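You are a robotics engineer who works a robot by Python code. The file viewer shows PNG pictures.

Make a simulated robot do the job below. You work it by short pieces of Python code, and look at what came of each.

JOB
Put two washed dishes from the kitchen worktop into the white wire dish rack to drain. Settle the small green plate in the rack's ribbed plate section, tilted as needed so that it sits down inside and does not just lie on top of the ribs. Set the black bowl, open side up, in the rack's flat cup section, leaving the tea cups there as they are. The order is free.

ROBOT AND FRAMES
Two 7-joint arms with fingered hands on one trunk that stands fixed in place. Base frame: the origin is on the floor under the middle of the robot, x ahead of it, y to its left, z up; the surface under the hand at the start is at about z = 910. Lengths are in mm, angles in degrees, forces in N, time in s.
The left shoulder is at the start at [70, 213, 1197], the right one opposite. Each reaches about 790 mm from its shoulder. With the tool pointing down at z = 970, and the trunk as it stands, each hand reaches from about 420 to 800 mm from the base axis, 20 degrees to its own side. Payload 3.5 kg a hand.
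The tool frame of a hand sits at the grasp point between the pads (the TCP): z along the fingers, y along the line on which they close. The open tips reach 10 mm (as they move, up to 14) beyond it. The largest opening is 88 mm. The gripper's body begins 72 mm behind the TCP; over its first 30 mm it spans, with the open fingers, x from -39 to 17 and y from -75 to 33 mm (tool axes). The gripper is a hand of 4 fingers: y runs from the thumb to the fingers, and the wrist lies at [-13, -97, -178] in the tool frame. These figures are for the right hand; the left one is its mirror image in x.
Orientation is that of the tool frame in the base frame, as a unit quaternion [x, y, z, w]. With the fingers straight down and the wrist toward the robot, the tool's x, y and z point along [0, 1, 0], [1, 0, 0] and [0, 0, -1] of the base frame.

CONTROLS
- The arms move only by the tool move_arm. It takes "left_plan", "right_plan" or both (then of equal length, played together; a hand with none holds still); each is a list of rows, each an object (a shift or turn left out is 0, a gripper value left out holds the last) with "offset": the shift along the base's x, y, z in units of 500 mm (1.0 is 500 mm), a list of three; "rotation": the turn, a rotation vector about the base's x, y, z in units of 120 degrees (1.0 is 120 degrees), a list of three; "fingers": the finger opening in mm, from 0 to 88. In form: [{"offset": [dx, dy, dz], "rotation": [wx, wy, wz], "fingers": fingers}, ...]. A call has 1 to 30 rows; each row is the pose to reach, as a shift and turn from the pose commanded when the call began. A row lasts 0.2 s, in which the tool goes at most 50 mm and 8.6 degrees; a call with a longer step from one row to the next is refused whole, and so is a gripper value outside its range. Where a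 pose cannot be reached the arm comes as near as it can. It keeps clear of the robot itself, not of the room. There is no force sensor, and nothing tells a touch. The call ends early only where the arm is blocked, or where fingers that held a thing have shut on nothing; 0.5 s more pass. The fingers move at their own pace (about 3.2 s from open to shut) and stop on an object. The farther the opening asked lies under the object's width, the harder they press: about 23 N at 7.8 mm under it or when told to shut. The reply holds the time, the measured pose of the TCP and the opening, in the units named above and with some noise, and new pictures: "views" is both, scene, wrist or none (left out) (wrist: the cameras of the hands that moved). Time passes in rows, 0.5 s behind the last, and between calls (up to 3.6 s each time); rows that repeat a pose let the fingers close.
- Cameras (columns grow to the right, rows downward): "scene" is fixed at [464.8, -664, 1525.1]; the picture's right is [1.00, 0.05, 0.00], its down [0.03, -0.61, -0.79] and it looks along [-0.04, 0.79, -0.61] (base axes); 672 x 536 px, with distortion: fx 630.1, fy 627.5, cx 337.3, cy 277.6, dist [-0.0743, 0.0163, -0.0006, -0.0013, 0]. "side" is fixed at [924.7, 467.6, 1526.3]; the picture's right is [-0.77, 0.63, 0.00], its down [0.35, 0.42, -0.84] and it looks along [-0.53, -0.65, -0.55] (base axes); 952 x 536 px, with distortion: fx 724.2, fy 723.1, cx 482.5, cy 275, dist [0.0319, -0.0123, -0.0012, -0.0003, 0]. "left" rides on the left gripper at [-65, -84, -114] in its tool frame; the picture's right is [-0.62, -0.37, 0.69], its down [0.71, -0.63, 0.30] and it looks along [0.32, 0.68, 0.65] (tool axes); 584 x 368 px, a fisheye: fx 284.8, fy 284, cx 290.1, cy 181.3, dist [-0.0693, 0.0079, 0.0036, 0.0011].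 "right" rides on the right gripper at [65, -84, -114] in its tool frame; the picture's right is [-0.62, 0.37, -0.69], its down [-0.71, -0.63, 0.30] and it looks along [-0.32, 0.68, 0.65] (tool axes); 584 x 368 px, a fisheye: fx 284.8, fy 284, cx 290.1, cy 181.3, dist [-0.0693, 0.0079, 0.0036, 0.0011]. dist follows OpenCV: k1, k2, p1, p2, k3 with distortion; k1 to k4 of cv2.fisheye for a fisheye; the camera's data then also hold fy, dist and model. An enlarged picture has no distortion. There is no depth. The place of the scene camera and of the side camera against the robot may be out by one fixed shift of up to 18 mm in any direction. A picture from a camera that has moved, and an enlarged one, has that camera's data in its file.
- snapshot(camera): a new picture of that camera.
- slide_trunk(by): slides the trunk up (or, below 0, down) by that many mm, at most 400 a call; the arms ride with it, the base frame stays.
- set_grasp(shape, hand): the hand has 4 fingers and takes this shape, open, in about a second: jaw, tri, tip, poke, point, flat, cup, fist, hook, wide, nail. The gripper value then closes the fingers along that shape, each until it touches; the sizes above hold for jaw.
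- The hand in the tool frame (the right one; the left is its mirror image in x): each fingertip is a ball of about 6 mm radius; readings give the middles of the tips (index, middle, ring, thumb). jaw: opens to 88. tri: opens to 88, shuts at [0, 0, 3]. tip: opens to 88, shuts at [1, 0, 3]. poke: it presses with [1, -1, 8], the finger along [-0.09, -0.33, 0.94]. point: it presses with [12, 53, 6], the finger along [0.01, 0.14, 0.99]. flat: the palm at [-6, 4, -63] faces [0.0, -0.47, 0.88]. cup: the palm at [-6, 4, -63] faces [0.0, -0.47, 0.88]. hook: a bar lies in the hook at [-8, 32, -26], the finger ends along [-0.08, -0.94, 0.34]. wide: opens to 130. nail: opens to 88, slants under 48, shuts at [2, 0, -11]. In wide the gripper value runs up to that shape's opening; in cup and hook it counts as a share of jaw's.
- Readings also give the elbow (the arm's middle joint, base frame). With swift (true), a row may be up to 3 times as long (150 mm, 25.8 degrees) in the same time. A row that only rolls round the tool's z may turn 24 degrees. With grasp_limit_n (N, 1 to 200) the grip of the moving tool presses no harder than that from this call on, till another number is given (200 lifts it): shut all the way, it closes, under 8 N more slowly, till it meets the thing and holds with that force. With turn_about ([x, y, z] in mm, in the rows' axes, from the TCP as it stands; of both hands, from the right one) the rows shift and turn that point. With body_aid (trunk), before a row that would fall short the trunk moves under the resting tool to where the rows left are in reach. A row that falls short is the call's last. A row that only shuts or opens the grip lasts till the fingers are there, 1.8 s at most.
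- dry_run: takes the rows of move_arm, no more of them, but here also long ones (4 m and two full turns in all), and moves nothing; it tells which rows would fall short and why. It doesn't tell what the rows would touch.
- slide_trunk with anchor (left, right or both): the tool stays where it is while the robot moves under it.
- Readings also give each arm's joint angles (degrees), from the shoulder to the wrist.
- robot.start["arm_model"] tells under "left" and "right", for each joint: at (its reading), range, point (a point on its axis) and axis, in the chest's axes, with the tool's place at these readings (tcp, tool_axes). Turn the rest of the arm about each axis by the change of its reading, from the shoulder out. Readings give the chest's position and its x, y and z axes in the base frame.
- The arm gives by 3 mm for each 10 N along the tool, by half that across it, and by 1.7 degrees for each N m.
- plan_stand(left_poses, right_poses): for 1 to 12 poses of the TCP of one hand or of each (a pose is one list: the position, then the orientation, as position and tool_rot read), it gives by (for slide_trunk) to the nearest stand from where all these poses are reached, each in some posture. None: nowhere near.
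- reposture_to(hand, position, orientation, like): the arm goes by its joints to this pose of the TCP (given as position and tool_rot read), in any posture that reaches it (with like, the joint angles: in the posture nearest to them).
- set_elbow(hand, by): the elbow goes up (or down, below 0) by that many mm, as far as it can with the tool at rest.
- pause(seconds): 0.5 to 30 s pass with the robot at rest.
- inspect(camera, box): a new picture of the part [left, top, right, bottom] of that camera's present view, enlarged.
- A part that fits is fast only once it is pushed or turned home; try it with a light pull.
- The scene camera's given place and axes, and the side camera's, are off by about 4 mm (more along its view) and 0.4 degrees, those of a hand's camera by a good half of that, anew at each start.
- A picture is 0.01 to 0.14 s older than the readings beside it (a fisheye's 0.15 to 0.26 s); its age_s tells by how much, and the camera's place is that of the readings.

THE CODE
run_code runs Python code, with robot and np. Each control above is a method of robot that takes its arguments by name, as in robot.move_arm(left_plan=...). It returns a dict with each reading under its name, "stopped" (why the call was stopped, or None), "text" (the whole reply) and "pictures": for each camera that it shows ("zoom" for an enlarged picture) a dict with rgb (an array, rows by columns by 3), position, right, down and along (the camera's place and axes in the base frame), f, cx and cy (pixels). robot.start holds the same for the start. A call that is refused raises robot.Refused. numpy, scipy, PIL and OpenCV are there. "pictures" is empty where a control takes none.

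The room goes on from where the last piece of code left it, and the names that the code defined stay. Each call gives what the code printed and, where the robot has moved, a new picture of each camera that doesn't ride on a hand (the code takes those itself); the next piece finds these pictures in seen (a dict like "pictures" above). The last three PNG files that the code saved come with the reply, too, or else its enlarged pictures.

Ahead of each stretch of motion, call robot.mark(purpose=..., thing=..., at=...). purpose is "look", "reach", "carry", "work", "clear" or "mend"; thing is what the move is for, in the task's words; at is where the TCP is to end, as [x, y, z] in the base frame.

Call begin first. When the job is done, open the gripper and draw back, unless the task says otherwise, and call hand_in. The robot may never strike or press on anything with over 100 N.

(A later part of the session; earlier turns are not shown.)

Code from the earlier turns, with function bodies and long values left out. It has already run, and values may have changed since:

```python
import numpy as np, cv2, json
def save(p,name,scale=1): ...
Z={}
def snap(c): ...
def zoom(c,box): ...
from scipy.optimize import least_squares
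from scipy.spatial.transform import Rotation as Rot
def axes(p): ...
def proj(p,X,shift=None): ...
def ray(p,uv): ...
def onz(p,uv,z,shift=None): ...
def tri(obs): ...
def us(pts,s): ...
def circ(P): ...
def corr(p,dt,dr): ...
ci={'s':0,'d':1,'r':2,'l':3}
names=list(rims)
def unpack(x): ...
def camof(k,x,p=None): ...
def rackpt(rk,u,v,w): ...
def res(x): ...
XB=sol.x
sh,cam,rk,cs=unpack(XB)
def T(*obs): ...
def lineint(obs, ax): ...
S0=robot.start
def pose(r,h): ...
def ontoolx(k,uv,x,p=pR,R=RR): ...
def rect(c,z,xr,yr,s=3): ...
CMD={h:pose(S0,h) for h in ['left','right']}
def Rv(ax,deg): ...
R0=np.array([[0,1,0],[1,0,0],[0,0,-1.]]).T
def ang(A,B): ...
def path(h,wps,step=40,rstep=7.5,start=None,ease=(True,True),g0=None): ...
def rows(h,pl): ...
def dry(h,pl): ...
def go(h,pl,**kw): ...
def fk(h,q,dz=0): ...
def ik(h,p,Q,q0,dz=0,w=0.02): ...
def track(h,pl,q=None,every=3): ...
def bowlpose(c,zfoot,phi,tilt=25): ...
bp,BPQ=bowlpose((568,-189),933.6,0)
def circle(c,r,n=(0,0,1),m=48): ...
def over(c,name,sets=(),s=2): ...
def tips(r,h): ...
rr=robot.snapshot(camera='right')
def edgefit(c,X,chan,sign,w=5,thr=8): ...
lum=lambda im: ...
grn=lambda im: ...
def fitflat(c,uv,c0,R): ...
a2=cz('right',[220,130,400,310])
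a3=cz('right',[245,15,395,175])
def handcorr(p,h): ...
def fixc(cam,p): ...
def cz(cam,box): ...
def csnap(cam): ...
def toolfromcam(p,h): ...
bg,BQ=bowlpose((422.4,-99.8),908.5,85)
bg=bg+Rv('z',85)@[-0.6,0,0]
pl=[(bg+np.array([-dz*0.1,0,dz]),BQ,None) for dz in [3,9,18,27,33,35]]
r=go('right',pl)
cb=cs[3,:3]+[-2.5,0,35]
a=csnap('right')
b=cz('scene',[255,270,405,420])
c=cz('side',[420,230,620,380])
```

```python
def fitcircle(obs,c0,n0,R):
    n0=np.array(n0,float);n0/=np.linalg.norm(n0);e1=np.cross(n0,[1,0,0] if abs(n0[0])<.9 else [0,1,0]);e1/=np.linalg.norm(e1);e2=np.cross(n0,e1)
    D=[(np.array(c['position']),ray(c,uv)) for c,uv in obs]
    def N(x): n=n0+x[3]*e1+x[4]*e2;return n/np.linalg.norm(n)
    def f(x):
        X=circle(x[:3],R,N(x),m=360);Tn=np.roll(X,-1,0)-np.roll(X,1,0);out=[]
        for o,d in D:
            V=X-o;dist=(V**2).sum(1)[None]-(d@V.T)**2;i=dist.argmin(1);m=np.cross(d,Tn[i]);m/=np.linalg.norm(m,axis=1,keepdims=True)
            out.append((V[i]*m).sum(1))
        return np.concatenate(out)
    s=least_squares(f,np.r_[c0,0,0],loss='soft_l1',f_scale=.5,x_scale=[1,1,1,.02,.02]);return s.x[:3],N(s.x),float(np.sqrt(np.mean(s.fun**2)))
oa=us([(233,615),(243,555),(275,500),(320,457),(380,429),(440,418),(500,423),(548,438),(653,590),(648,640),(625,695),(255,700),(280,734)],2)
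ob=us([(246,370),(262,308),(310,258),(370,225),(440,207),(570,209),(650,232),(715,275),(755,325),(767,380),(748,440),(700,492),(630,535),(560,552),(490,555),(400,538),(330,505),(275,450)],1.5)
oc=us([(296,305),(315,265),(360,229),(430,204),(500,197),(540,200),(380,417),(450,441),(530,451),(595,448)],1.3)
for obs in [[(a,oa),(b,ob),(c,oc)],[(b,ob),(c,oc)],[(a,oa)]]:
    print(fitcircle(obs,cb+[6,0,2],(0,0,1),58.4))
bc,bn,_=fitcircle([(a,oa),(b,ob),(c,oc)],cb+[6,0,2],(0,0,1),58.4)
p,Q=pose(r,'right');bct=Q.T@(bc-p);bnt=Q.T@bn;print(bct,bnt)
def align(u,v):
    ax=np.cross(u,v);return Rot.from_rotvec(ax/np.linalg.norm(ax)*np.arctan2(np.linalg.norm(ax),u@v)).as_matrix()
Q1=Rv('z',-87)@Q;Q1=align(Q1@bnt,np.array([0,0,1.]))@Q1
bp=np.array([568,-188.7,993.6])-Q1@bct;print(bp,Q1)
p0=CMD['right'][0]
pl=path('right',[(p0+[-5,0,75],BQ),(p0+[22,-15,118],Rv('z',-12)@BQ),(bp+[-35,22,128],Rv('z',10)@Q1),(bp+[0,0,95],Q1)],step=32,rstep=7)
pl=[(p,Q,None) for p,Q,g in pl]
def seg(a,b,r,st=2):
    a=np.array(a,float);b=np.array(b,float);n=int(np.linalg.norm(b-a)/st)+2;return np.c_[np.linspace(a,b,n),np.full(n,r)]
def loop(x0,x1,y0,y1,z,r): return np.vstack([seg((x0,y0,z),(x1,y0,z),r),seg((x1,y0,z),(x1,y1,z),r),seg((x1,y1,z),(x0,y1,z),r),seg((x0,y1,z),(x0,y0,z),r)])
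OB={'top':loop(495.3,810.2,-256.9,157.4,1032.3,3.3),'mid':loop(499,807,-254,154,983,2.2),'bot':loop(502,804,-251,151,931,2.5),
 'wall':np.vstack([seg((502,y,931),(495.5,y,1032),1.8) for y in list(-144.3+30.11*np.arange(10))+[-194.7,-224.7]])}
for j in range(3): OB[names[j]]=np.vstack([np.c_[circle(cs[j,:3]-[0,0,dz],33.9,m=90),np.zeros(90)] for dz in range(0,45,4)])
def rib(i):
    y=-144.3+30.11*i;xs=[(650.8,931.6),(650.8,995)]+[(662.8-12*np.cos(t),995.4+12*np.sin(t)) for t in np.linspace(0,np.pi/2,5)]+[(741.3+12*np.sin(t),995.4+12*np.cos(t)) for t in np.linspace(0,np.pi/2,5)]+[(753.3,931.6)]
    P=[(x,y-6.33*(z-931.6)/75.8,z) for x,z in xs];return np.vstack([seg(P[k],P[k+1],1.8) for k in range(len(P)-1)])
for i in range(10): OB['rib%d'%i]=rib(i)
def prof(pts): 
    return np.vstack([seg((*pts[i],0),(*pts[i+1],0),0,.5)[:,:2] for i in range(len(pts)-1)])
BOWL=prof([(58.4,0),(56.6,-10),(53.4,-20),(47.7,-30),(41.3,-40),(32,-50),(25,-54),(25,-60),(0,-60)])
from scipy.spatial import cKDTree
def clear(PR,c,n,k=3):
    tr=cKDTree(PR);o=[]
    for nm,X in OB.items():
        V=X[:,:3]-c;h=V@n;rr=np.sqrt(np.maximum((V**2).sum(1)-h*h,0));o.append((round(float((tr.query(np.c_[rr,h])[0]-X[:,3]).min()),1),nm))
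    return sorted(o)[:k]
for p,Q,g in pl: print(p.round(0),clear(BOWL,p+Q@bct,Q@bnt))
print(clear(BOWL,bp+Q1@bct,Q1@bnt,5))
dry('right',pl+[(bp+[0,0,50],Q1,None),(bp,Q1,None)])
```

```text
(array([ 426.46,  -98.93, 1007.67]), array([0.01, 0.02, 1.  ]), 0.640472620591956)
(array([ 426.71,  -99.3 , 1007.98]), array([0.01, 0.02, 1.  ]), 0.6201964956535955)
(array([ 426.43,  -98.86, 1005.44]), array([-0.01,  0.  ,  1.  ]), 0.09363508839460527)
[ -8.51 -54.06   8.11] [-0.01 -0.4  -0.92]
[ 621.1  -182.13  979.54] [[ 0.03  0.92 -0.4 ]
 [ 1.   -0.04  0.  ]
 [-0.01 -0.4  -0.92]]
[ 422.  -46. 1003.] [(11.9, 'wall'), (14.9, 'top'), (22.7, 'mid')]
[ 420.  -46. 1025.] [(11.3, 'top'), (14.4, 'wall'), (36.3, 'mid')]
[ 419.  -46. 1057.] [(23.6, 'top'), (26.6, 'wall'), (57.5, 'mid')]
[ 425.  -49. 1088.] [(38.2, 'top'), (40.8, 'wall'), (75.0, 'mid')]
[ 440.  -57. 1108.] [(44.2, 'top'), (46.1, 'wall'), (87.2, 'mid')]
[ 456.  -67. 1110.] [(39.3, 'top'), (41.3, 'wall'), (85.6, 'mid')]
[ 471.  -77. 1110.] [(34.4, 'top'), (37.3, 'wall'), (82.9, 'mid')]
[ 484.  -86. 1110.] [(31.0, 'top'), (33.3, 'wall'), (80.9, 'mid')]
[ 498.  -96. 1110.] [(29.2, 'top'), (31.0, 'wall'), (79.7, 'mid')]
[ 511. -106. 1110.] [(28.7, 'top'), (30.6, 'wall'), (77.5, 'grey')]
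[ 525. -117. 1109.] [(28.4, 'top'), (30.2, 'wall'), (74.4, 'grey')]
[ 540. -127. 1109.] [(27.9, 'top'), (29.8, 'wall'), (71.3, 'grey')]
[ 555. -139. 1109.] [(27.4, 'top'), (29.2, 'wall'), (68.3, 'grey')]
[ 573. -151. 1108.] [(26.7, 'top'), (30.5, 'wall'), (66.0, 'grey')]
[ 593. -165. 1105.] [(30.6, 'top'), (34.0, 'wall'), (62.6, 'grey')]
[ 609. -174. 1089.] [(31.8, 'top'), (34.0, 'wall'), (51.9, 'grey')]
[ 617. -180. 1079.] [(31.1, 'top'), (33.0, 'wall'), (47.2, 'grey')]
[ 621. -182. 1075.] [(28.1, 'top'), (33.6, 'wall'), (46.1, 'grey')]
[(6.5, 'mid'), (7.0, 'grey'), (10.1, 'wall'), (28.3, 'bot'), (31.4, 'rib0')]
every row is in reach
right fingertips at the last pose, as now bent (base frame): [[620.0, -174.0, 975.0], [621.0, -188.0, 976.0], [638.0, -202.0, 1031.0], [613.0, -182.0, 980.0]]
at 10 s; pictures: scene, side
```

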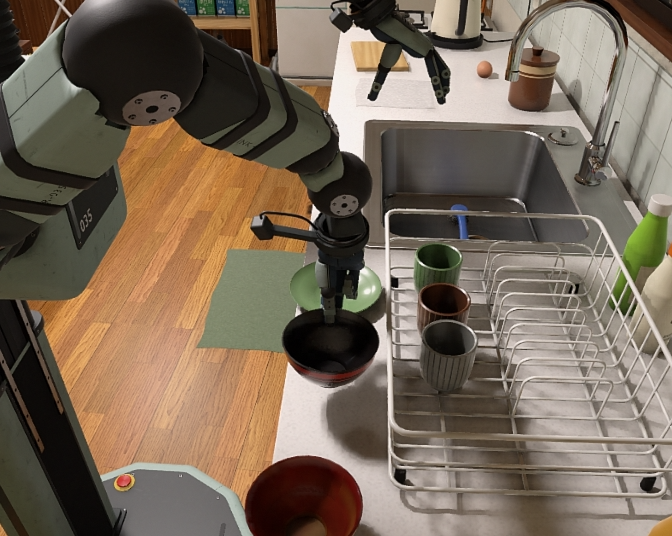

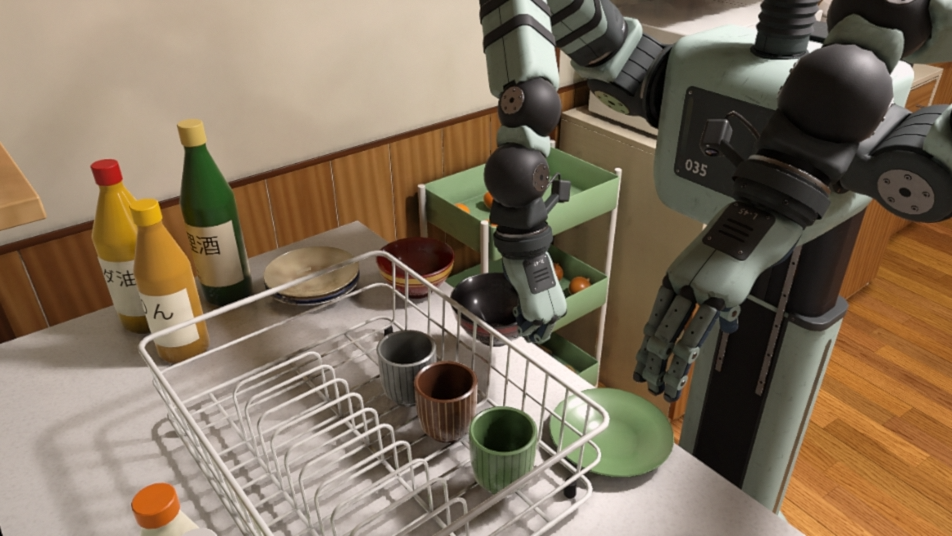

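```python
Q1=Rv('z',-6)@Q1
bp=np.array([568,-188.7,993.6])-Q1@bct;print(bp)
robot.mark(purpose='carry',thing='black bowl',at=bp.round(0).tolist())
pl=path('right',[(p0+[-6,0,72],BQ),(p0+[22,-15,118],Rv('z',-14)@BQ),(bp+[-35,22,128],Rv('z',10)@Q1),(bp+[0,0,100],Q1),(bp+[0,0,72],Q1)],step=32,rstep=7)
pl=[(p,Q,None) for p,Q,g in pl]
print([clear(BOWL,p+Q@bct,Q@bnt)[0][0] for p,Q,g in pl])
r=go('right',pl)
p,Q=pose(r,'right');cb=p+Q@bct;sets=[circle(cb,58.4,Q@bnt)]
a=csnap('right');over(a,'a.png',sets+[circle(cs[0,:3],33.9),OB['top'][::5,:3]])
b=cz('scene',[375,300,575,500]);over(b,'b.png',sets,1.5)
c=cz('side',[260,200,480,400]);over(c,'c.png',sets,1.3)
```

```text
[ 621.5  -187.72  979.54]
[12.2, 11.9, 23.6, 37.8, 45.2, 42.6, 37.7, 33.9, 30.9, 29.1, 28.6, 28.3, 27.9, 27.3, 26.6, 30.5, 37.8, 26.6, 19.2, 16.2]
stopped None | pos [ 619.5 -186.5 1050.9] err [-2.   1.2 -0.6] [-0.3 -0.4  0.3] gap 0.0 
 tips [[8.3, 2.1, 2.9], [-6.7, 2.4, 1.7], [-21.3, -4.1, -54.9], [-0.2, -6.0, 1.6]] 
 joints [122.3, 6.5, 30.3, 56.3, 49.0, -43.4, -26.5] elbow [332.7, -233.2, 1333.9] chest [3.6, -0.1, 1196.0]
at 15 s; pictures: scene, side, a.png, b.png, c.png
```

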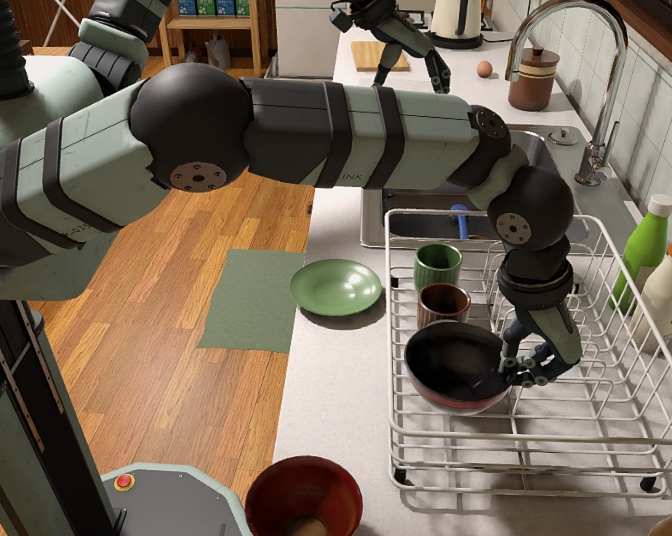

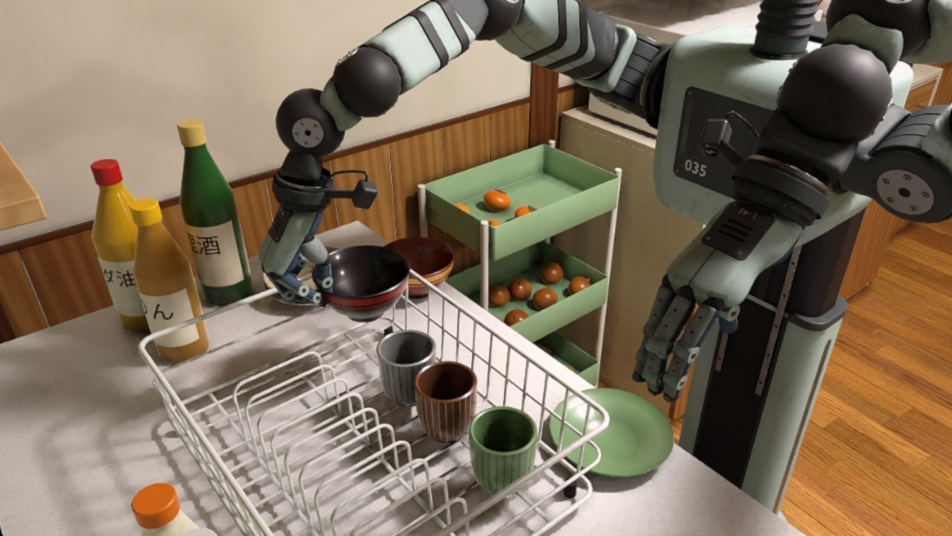

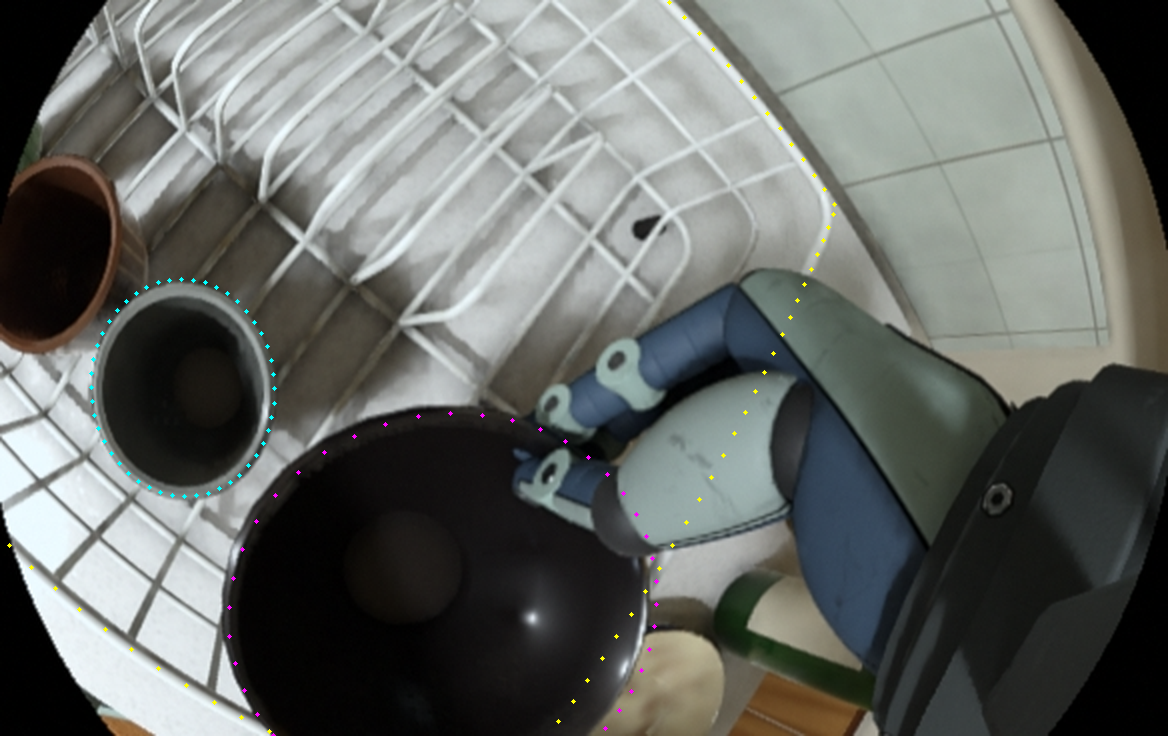

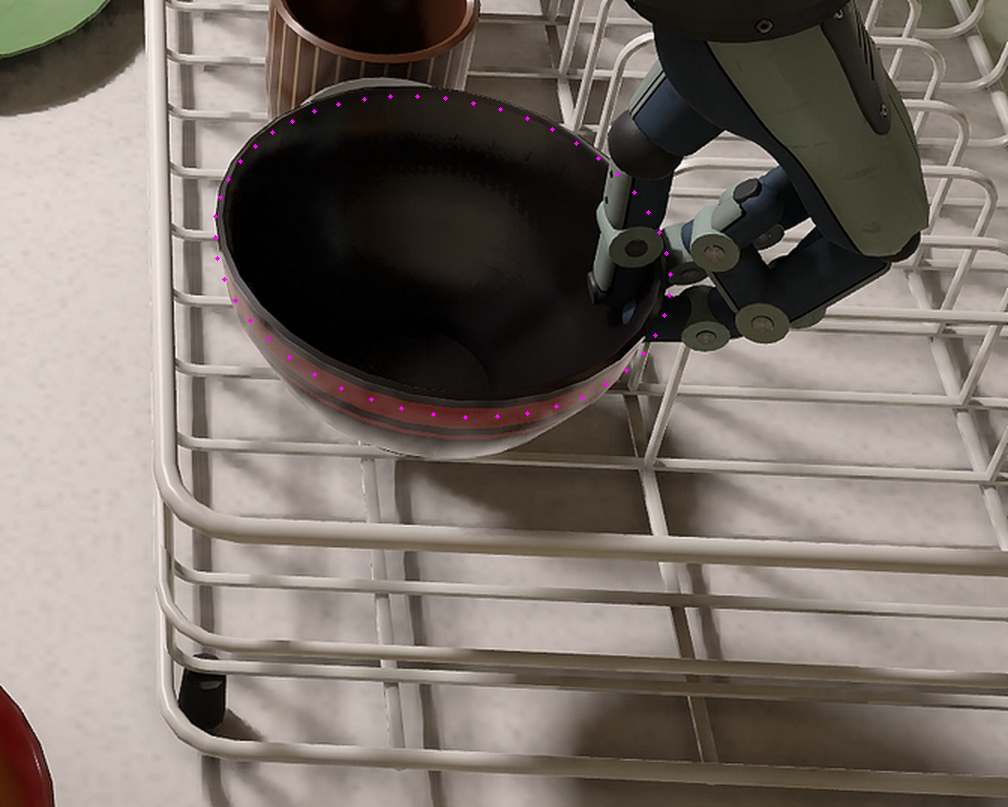

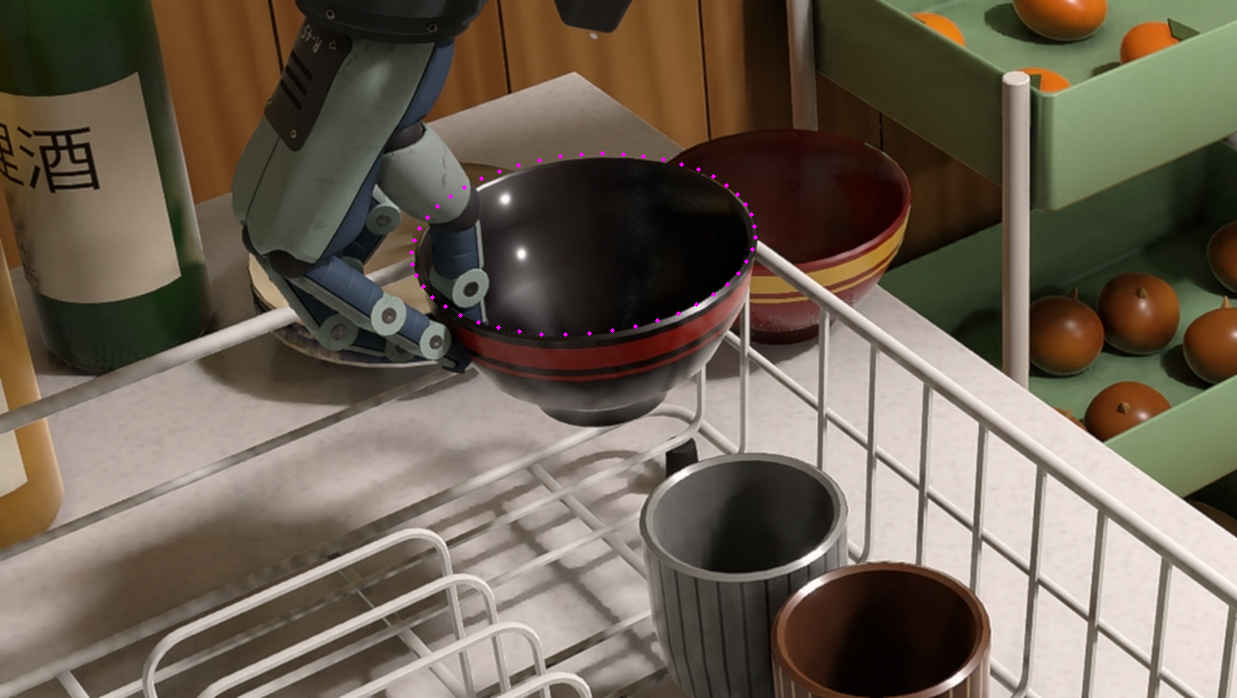

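```python
oa=us([(222,610),(232,550),(262,495),(310,450),(370,418),(430,406),(490,409),(525,418),(646,590),(643,640),(618,695),(243,700),(268,734)],2)
ob=us([(218,215),(230,165),(270,122),(330,96),(410,86),(480,95),(545,119),(595,150),(666,275),(650,325),(615,363),(560,393),(490,403),(420,397),(340,369),(280,329),(235,270)],1.5)
oc=us([(415,255),(480,184),(530,166),(600,157),(670,164),(720,183),(748,210),(758,240),(745,274),(705,307),(650,331),(570,342),(500,332),(450,311),(425,287)],1.3)
for obs in [[(a,oa),(b,ob),(c,oc)],[(b,ob),(c,oc)],[(a,oa)]]:
    print(fitcircle(obs,cb,(0,0,1),58.4))
print(cb)
```

```text
(array([ 566.3 , -184.04, 1064.8 ]), array([-0.  ,  0.01,  1.  ]), 0.7753681453012532)
(array([ 566.64, -183.49, 1064.93]), array([0.  , 0.01, 1.  ]), 0.5606963012590104)
(array([ 566.62, -185.54, 1064.1 ]), array([ 0.02, -0.02,  1.  ]), 0.21010644760525876)
[ 565.92 -187.64 1064.62]
at 15 s; pictures: none, as the robot has not moved
```

```python
p0=CMD['right'][0];pm,Qm=pose(r,'right');bct=Qm.T@(np.array([566.5,-183.8,1064.8])-pm)
pl=[(p0+np.array(d),Q1,None) for d in [(0.3,-2,-5),(0.6,-4.2,-17),(0.6,-4.7,-32),(0.6,-4.7,-46),(0.6,-4.7,-57),(0.6,-4.7,-65),(0.6,-4.7,-69),(0.6,-4.7,-71)]]
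r=go('right',pl)
p,Q=pose(r,'right');cb=p+Q@bct;print(cb);sets=[circle(cb,58.4),circle(cs[0,:3],33.9),circle(cb-[0,0,60],25)]
a=csnap('right');over(a,'a.png',sets)
b=cz('scene',[385,340,545,500]);over(b,'b.png',sets,1.5)
c=cz('side',[300,270,460,390]);over(c,'c.png',sets,1.3)
```

```text
stopped None | pos [ 620.4 -192.5  979.4] err [-1.7 -0.1 -1.1] [-0.3 -0.4  0.3] gap 0.0 
 tips [[8.3, 2.1, 2.9], [-6.7, 2.4, 1.7], [-21.3, -4.1, -54.9], [-0.2, -6.0, 1.6]] 
 joints [115.3, 8.7, 31.2, 58.5, 44.5, -35.3, -23.9] elbow [343.7, -241.5, 1302.7] chest [3.7, -0.1, 1196.0]
[ 567.4 -189.8  993.3]
at 17 s; pictures: scene, side, a.png, b.png, c.png
```

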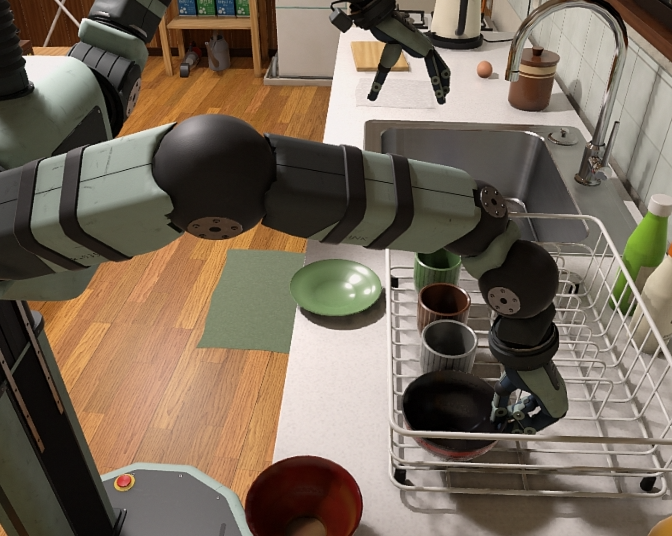

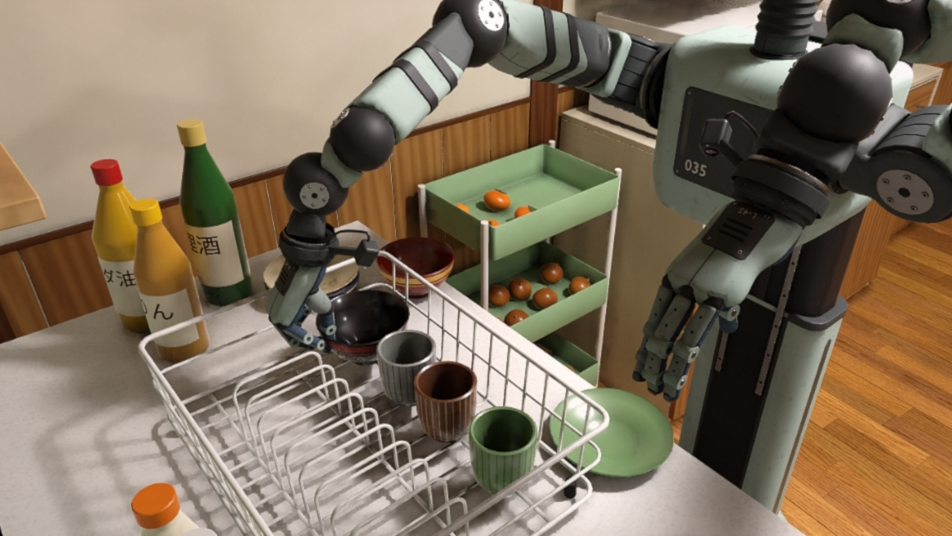

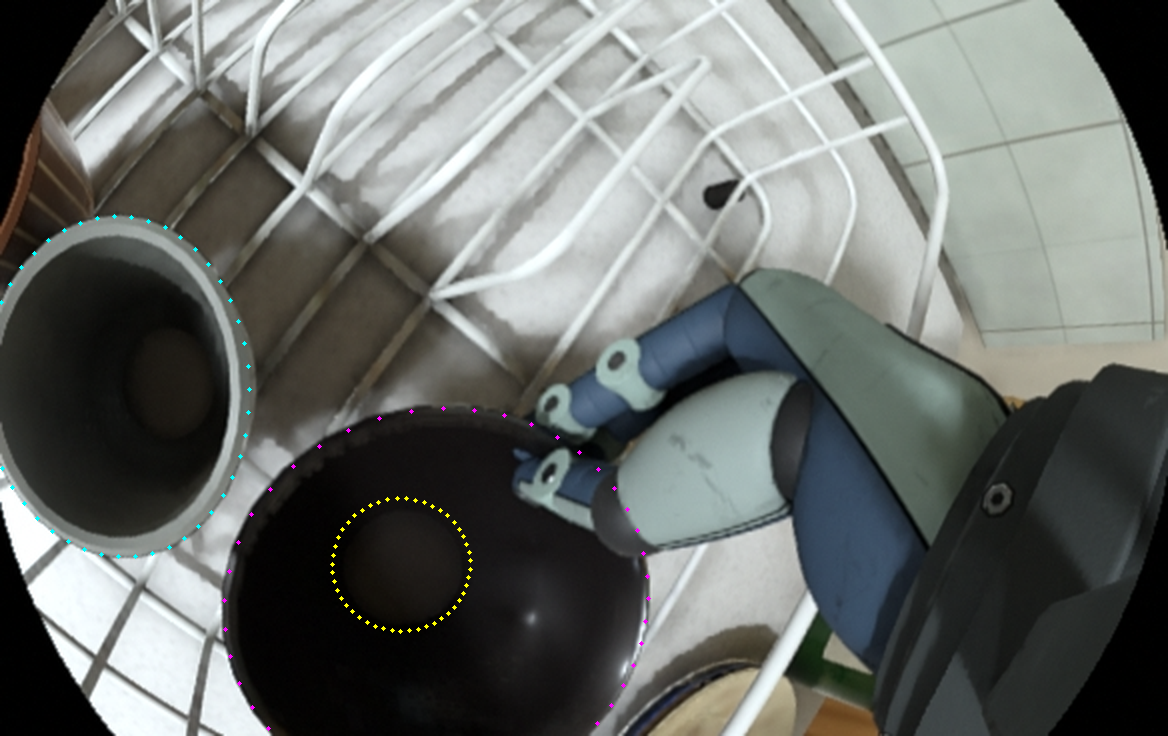

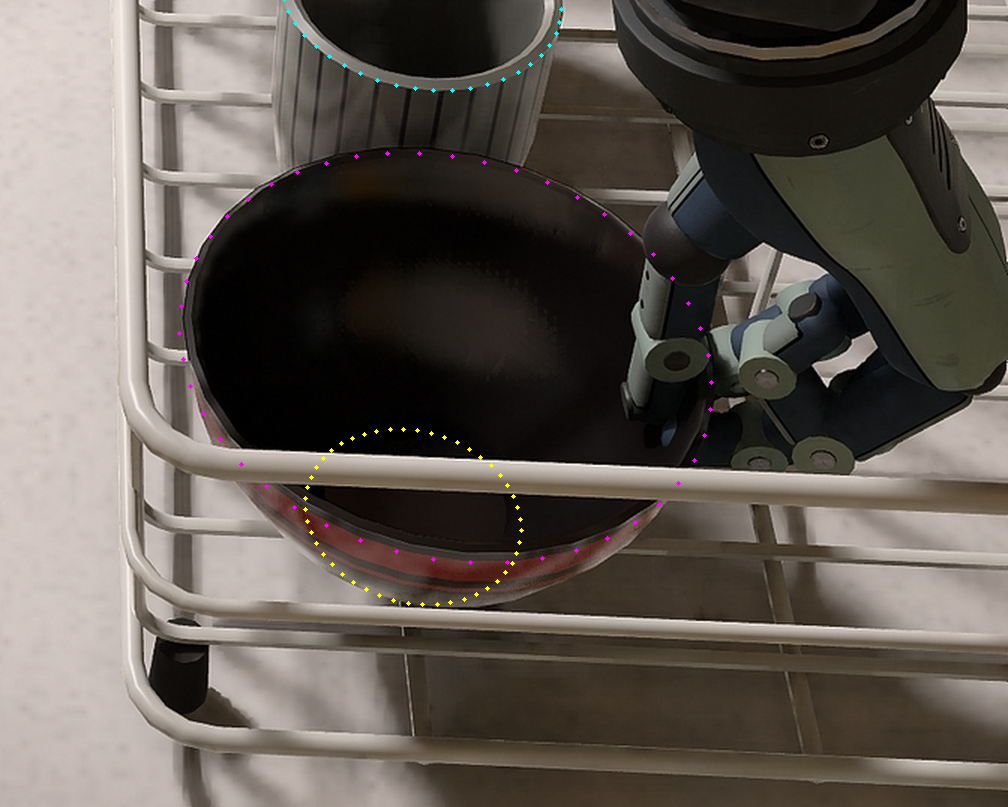

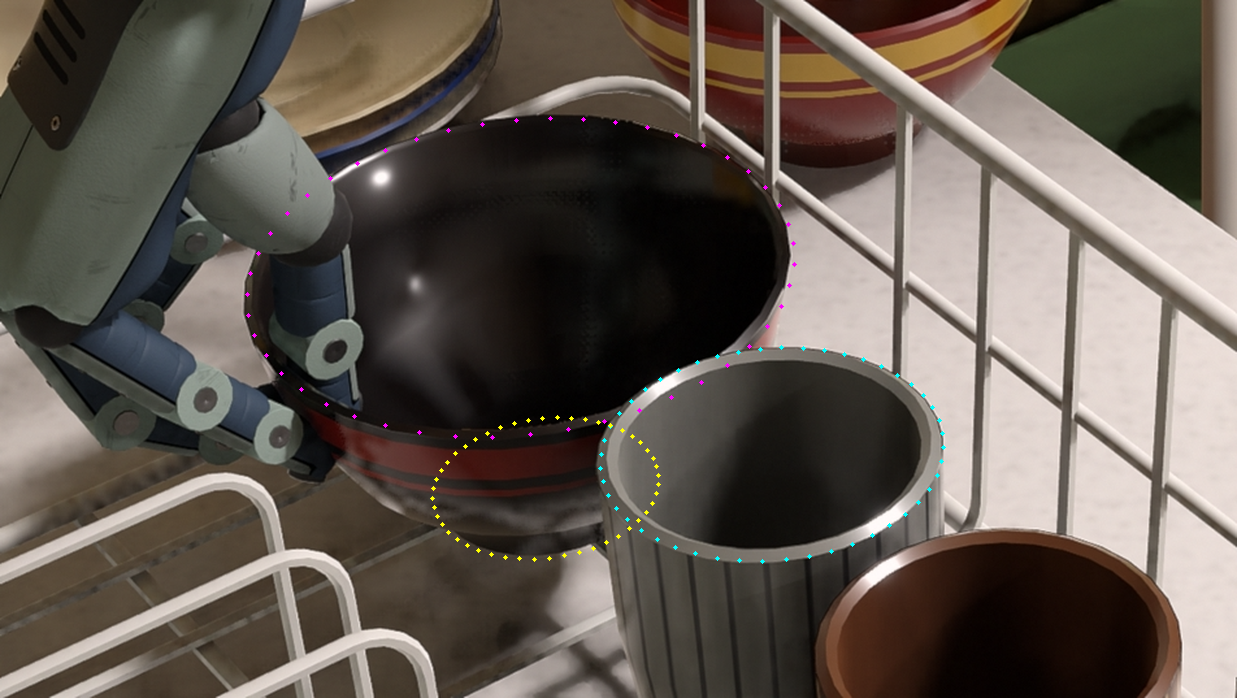

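```python
p0=CMD['right'][0]
pl=[(p0+[0,0,-1.2],Q1,None),(p0+[0,0,-2],Q1,None),(p0+[0,0,-2],Q1,24)]
r=go('right',pl)
a=csnap('right');over(a,'a.png',sets)
b=cz('scene',[385,340,545,500]);over(b,'b.png',sets,1.5)
c=cz('side',[300,270,460,390]);over(c,'c.png',sets,1.3)
```

```text
stopped None | pos [ 621.4 -192.4  976.9] err [-0.7  0.  -1.6] [-0.3 -0.1 -0. ] gap 25.9 
 tips [[6.8, 18.0, 3.4], [-8.0, 18.5, 2.9], [-21.4, -5.2, -47.6], [-0.4, -18.8, 1.8]] 
 joints [115.1, 8.7, 31.2, 58.5, 44.4, -35.1, -23.9] elbow [344.9, -244.3, 1299.5] chest [3.4, -0.1, 1196.0]
at 19 s; pictures: scene, side, a.png, b.png, c.png
```

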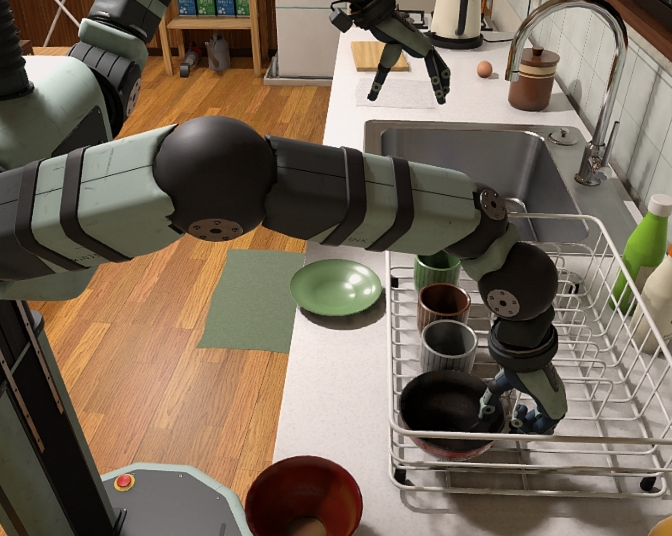

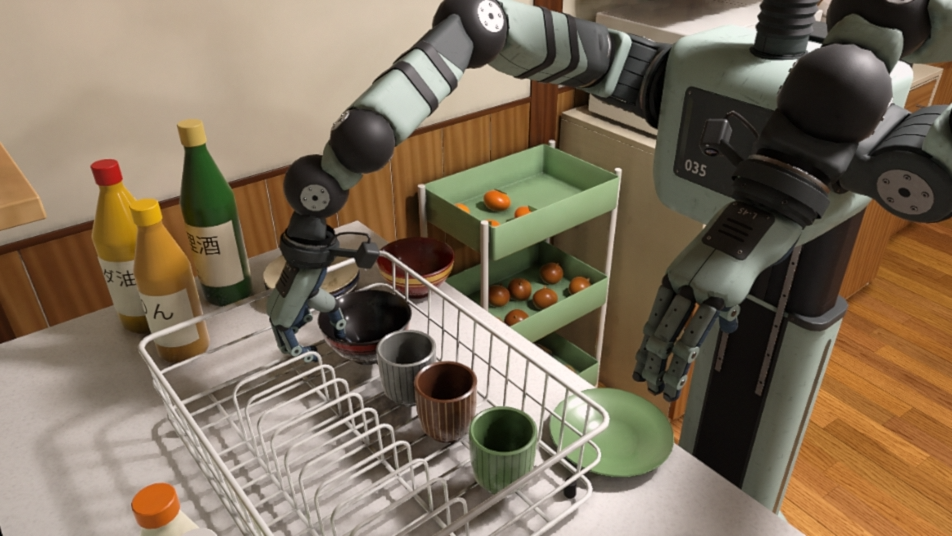

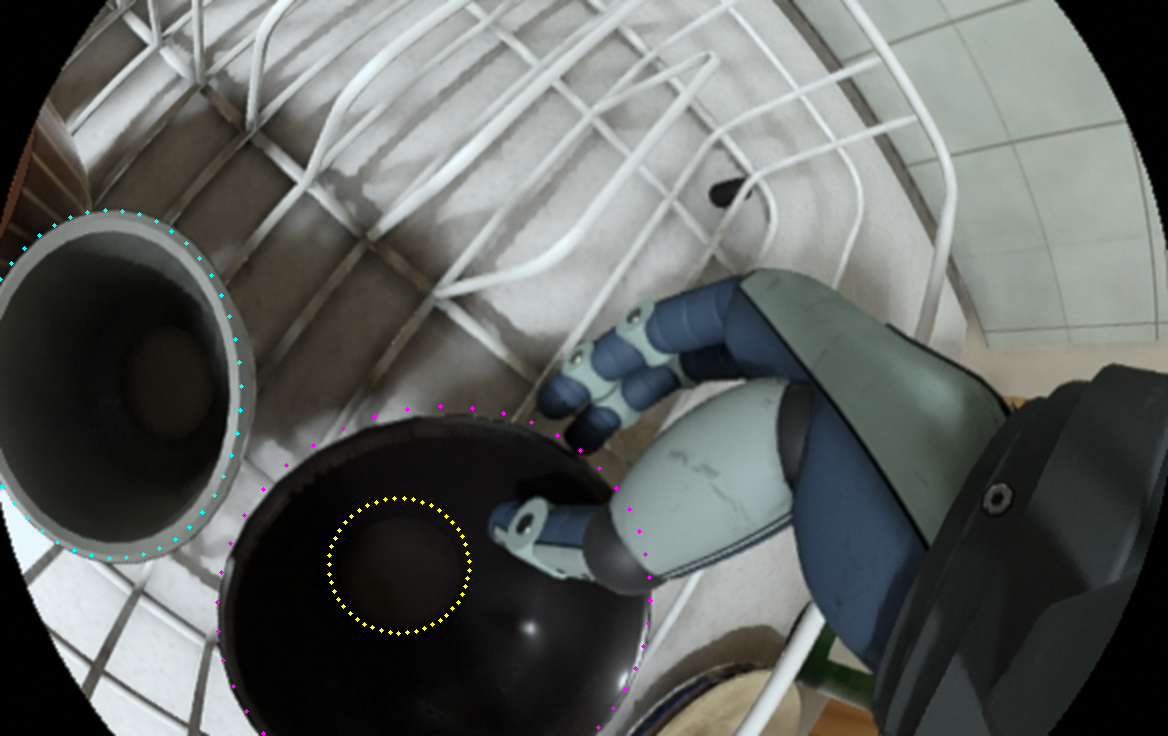

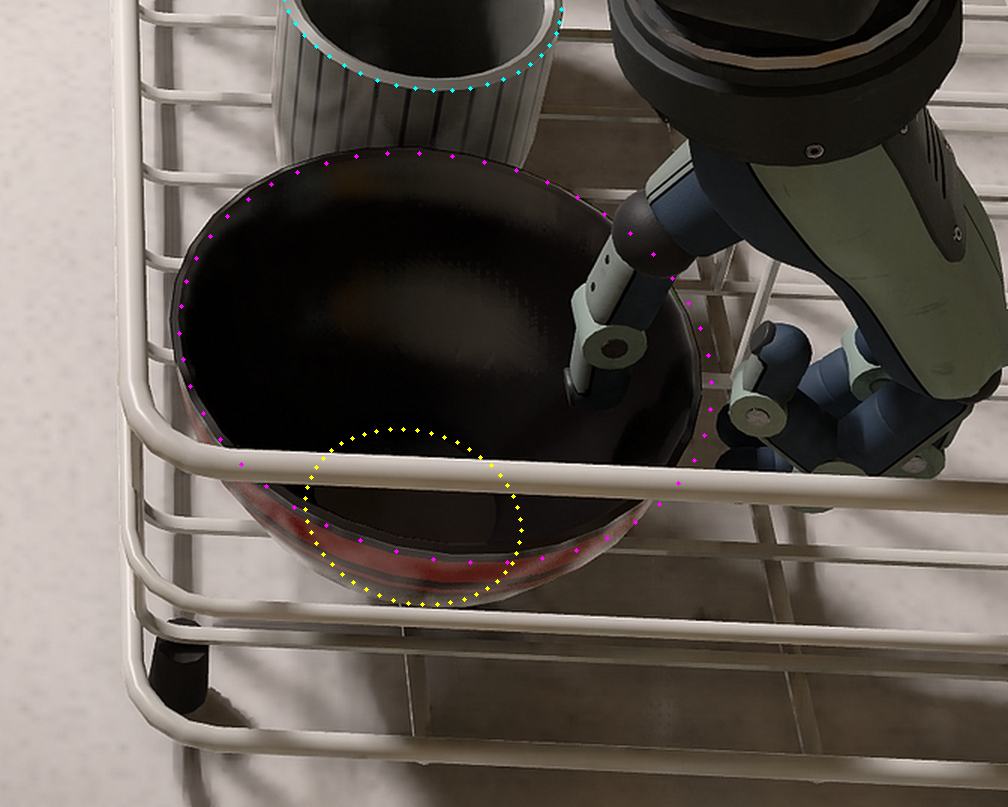

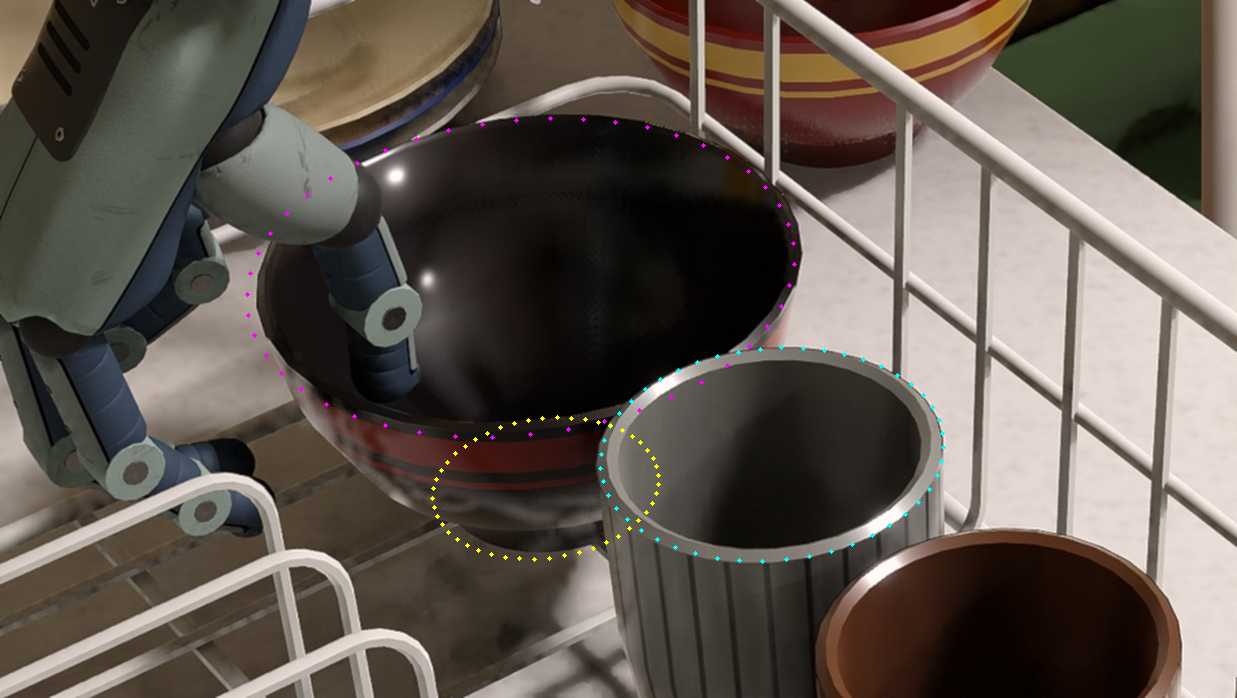

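```python
p0=CMD['right'][0]
Qrest=Rv('z',-5)@Rv('y',5)@R0;prest=np.array([335,-300,1120.])
plR=path('right',[(p0-30*Q1[:,2],Q1,26),(p0+[0,-3,105],Rv('y',-6)@Q1,40),(np.array([520,-228,1118.]),Rv('y',-12)@Q1,60),(prest,Qrest,80)],step=42)
track('right',plR,r['right_joint angles'],1);dry('right',plR)
PC=np.array([422.3,100.4,931.0])
def platepose(az=0,alpha=17,psi=0,rg=57.5,z=926.5):
    Q=Rv('z',-az)@Rv('y',-(90-alpha))@R0;Q=Q@Rv('y',-psi)
    return np.array([PC[0],PC[1],z])+Rv('z',-az)@[-rg,0,0]-2.5*Q[:,2],Q
for az,psi in [(0,0),(10,0),(10,12)]:
    pg,PQ=platepose(az,17,psi);print('----',az,psi,pg,PQ[:,2])
    pl=path('left',[(np.array([400,170,1040.]),Rot.from_matrix([R0,PQ]).mean([.35,.65]).as_matrix(),50),(pg-35*PQ[:,2],PQ,20),(pg,PQ,20)])
    track('left',pl);dry('left',pl)
```

```text
0 [ 629. -193.  991.] [114.   6.  29.  52.  44. -41. -25.] 0.0 elb [ 350. -230. 1293.] wr [ 610. -200. 1193.]
1 [ 634. -194. 1018.] [116.   5.  27.  49.  45. -45. -26.] 0.0 elb [ 347. -224. 1303.] wr [ 613. -201. 1220.]
2 [ 629. -195. 1058.] [122.   7.  29.  55.  47. -42. -26.] 0.0 elb [ 333. -235. 1334.] wr [ 598. -202. 1259.]
3 [ 612. -198. 1093.] [131.  12.  32.  67.  48. -36. -24.] 0.0 elb [ 307. -259. 1370.] wr [ 567. -205. 1291.]
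4 [ 576. -209. 1108.] [139.  19.  34.  83.  49. -29. -20.] 0.0 elb [ 275. -294. 1397.] wr [ 524. -217. 1304.]
5 [ 539. -222. 1116.] [146.  25.  35.  96.  50. -23. -18.] 0.0 elb [ 243. -325. 1412.] wr [ 480. -229. 1311.]
6 [ 501. -235. 1118.] [153.  32.  34. 107.  51. -19. -16.] 0.0 elb [ 210. -354. 1418.] wr [ 437. -242. 1311.]
7 [ 463. -249. 1119.] [160.  38.  32. 118.  53. -15. -15.] 0.0 elb [ 177. -381. 1418.] wr [ 393. -255. 1310.]
8 [ 425. -263. 1120.] [167.  45.  31. 127.  57. -13. -15.] 0.0 elb [ 144. -410. 1407.] wr [ 351. -269. 1308.]
9 [ 387. -278. 1120.] [167.  59.  43. 135.  73. -11. -16.] 0.0 elb [ 129. -455. 1359.] wr [ 309. -284. 1307.]
10 [ 359. -290. 1120.] [167.  66.  50. 140.  81. -12. -16.] 5.1 elb [ 120. -473. 1332.] wr [ 284. -292. 1305.]
11 [ 342. -297. 1120.] [167.  65.  49. 141.  81. -13. -16.] 20.2 elb [ 121. -471. 1336.] wr [ 283. -289. 1303.]
12 [ 335. -300. 1120.] [167.  64.  49. 141.  81. -14. -17.] 26.9 elb [ 122. -470. 1337.] wr [ 283. -288. 1302.]
right hand would fall short: row 12, 13 (row 12: joint 1, 4, 5 at its end (1 is at the shoulder); short by 12.0 mm and 0.0 degrees; the last pose is in reach with the trunk moved by -200.0 mm; with body_aid the robot looks for a place from which the rows are in reach)
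right fingertips at the last pose, as now bent (base frame): [[352.0, -294.0, 1114.0], [351.0, -308.0, 1114.0], [330.0, -320.0, 1166.0], [315.0, -297.0, 1118.0]]
---- 0 0 [362.41 100.4  927.23] [ 0.96  0.   -0.29]
0 [ 513.  234. 1173.] [159.  37.  38. 111.  52. -11. -24.] 0.0 elb [ 179.  378. 1419.] wr [ 408.  246. 1347.]
3 [ 469.  216. 1126.] [161.  44.  35. 141.  50.  27.  -8.] 0.0 elb [ 164.  407. 1402.] wr [ 313.  228. 1255.]
4 [ 452.  205. 1106.] [121.  57.  83. 141.  81.  34.  -8.] 29.1 elb [ 230.  444. 1291.] wr [ 316.  221. 1235.]
5 [ 434.  194. 1083.] [115.  53.  82. 141.  81.  43.  -5.] 58.5 elb [ 251.  433. 1279.] wr [ 318.  209. 1205.]
6 [ 415.  180. 1059.] [ 62.  48.  99. 141.  81. 112. -15.] 71.4 elb [ 266.  413. 1100.] wr [ 266.  172. 1051.]
7 [ 394.  166. 1033.] [ 66.  47.  90. 141.  81. 112. -10.] 68.7 elb [ 274.  407. 1108.] wr [ 256.  173. 1038.]
8 [ 373.  147. 1007.] [114.   6.  15. 141.   2. 112. -15.] 78.4 elb [ 351.  234. 1290.] wr [ 244.  161. 1025.]
9 [353. 126. 981.] [111.   2.  16. 141.  -0. 112. -16.] 95.3 elb [ 356.  214. 1276.] wr [ 231.  149. 1016.]
10 [335. 107. 953.] [107.  -1.  18. 141.  -0. 112. -18.] 114.5 elb [ 359.  200. 1260.] wr [ 218.  139. 1009.]
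11 [338. 100. 932.] [106.  -2.  17. 141.  -0. 112. -18.] 116.1 elb [ 361.  195. 1253.] wr [ 212.  139. 1004.]
12 [355. 100. 929.] [107.  -1.  17. 141.  -0. 112. -17.] 108.2 elb [ 360.  197. 1257.] wr [ 216.  141. 1005.]
13 [362. 100. 927.] [106.  -2.  17. 139.  -0. 112. -17.] 104.9 elb [ 361.  197. 1254.] wr [ 221.  140. 1000.]
left hand would fall short: row 5, 6, 7, 8, 9, 10, 11, 12, 13, 14 (row 5: joint 4 at its end (1 is at the shoulder); short by 20.0 mm and 5.0 degrees; the last pose is in reach with the trunk moved by 50.0 mm; with body_aid the robot looks for a place from which the rows are in reach)
left fingertips at the last pose, as now bent (base frame): [[378.0, 95.0, 975.0], [379.0, 109.0, 975.0], [376.0, 123.0, 976.0], [348.0, 100.0, 880.0]]
---- 10 0 [363.32 110.8  927.23] [ 0.94 -0.17 -0.29]
0 [ 513.  233. 1174.] [159.  37.  38. 111.  51. -11. -24.] 0.0 elb [ 179.  378. 1419.] wr [ 409.  247. 1347.]
3 [ 470.  213. 1128.] [162.  48.  35. 140.  48.  26. -13.] 0.0 elb [ 159.  421. 1389.] wr [ 315.  235. 1257.]
4 [ 453.  203. 1108.] [104.  63. 104. 141.  81.  33. -19.] 26.0 elb [ 222.  463. 1242.] wr [ 315.  236. 1235.]
5 [ 435.  192. 1085.] [ 62.  61. 144. 141.  81.  40. -37.] 53.7 elb [ 219.  464. 1145.] wr [ 316.  245. 1200.]
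6 [ 416.  180. 1061.] [  99.   60.   19.  141.  -81.   31. -132.] 68.1 elb [ 226.  465. 1196.] wr [ 274.  263. 1065.]
7 [ 397.  168. 1035.] [  23.   57.   87.  141.  -81.   11. -168.] 52.9 elb [ 142.  444. 1028.] wr [ 222.  214. 1002.]
8 [ 376.  154. 1009.] [  15.   56.   86.  141.  -81.    0. -169.] 31.5 elb [ 118.  442. 1017.] wr [191. 211. 981.]
9 [355. 140. 982.] [   9.   54.   86.  138.  -81.   -9. -169.] 19.0 elb [  97.  435. 1004.] wr [165. 204. 957.]
10 [336. 125. 952.] [  -1.   46.   92.  127.  -81.  -21. -169.] 10.0 elb [ 68. 403. 971.] wr [145. 179. 909.]
11 [339. 114. 932.] [  -1.   41.   93.  121.  -81.  -22. -169.] 2.9 elb [ 65. 384. 956.] wr [147. 162. 889.]
12 [356. 112. 928.] [   0.   40.   94.  120.  -80.  -19. -169.] 0.0 elb [ 74. 379. 953.] wr [163. 158. 888.]
13 [363. 111. 927.] [   1.   39.   95.  119.  -79.  -18. -168.] 0.0 elb [ 78. 377. 952.] wr [170. 158. 887.]
left hand would fall short: row 5, 6, 7, 8, 9, 10, 11, 12, 13, 14 (row 5: joint 4 at its end (1 is at the shoulder); short by 18.0 mm and 5.0 degrees; another posture of the arm reaches the last pose; with body_aid the robot looks for a place from which the rows are in reach)
left fingertips at the last pose, as now bent (base frame): [[377.0, 102.0, 975.0], [381.0, 116.0, 975.0], [381.0, 130.0, 976.0], [349.0, 113.0, 880.0]]
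---- 10 12 [363.46 111.3  927.21] [ 0.89 -0.37 -0.29]
0 [ 513.  233. 1174.] [159.  38.  38. 111.  51. -11. -24.] 0.0 elb [ 179.  379. 1418.] wr [ 409.  248. 1348.]
3 [ 470.  211. 1129.] [162.  53.  35. 140.  45.  24. -18.] 0.0 elb [ 151.  438. 1372.] wr [ 317.  245. 1258.]
4 [ 453.  202. 1109.] [ 78.  66. 133. 141.  81.  31. -30.] 22.2 elb [ 212.  473. 1188.] wr [ 313.  254. 1231.]
5 [ 435.  191. 1086.] [ 52.  76. 144. 141.  51.  33. -54.] 46.9 elb [ 154.  495. 1162.] wr [ 312.  273. 1191.]
6 [ 417.  180. 1062.] [ 125.   47.  -12.  141.  -81.   26. -107.] 56.1 elb [ 247.  432. 1289.] wr [ 281.  290. 1092.]
7 [ 398.  169. 1037.] [  68.   67.   41.  141.  -81.   11. -142.] 46.1 elb [ 186.  476. 1128.] wr [ 236.  262. 1020.]
8 [ 377.  158. 1010.] [  34.   64.   68.  141.  -81.    0. -156.] 25.7 elb [ 147.  466. 1064.] wr [200. 239. 988.]
9 [357. 148. 983.] [  20.   61.   74.  141.  -81.   -7. -163.] 0.0 elb [ 122.  456. 1037.] wr [170. 225. 971.]
12 [356. 114. 928.] [  11.   48.   84.  119.  -80.  -19. -155.] 0.0 elb [107. 412. 982.] wr [175. 195. 886.]
13 [363. 111. 927.] [  11.   47.   85.  118.  -79.  -18. -154.] 0.0 elb [111. 410. 980.] wr [183. 193. 885.]
left hand would fall short: row 5, 6, 7, 8, 9, 10, 11, 12, 13, 14 (row 5: joint 4 at its end (1 is at the shoulder); short by 15.0 mm and 4.0 degrees; another posture of the arm reaches the last pose; with body_aid the robot looks for a place from which the rows are in reach)
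left fingertips at the last pose, as now bent (base frame): [[377.0, 103.0, 975.0], [383.0, 115.0, 975.0], [385.0, 129.0, 975.0], [349.0, 113.0, 880.0]]
at 19 s; pictures: scene, side
```

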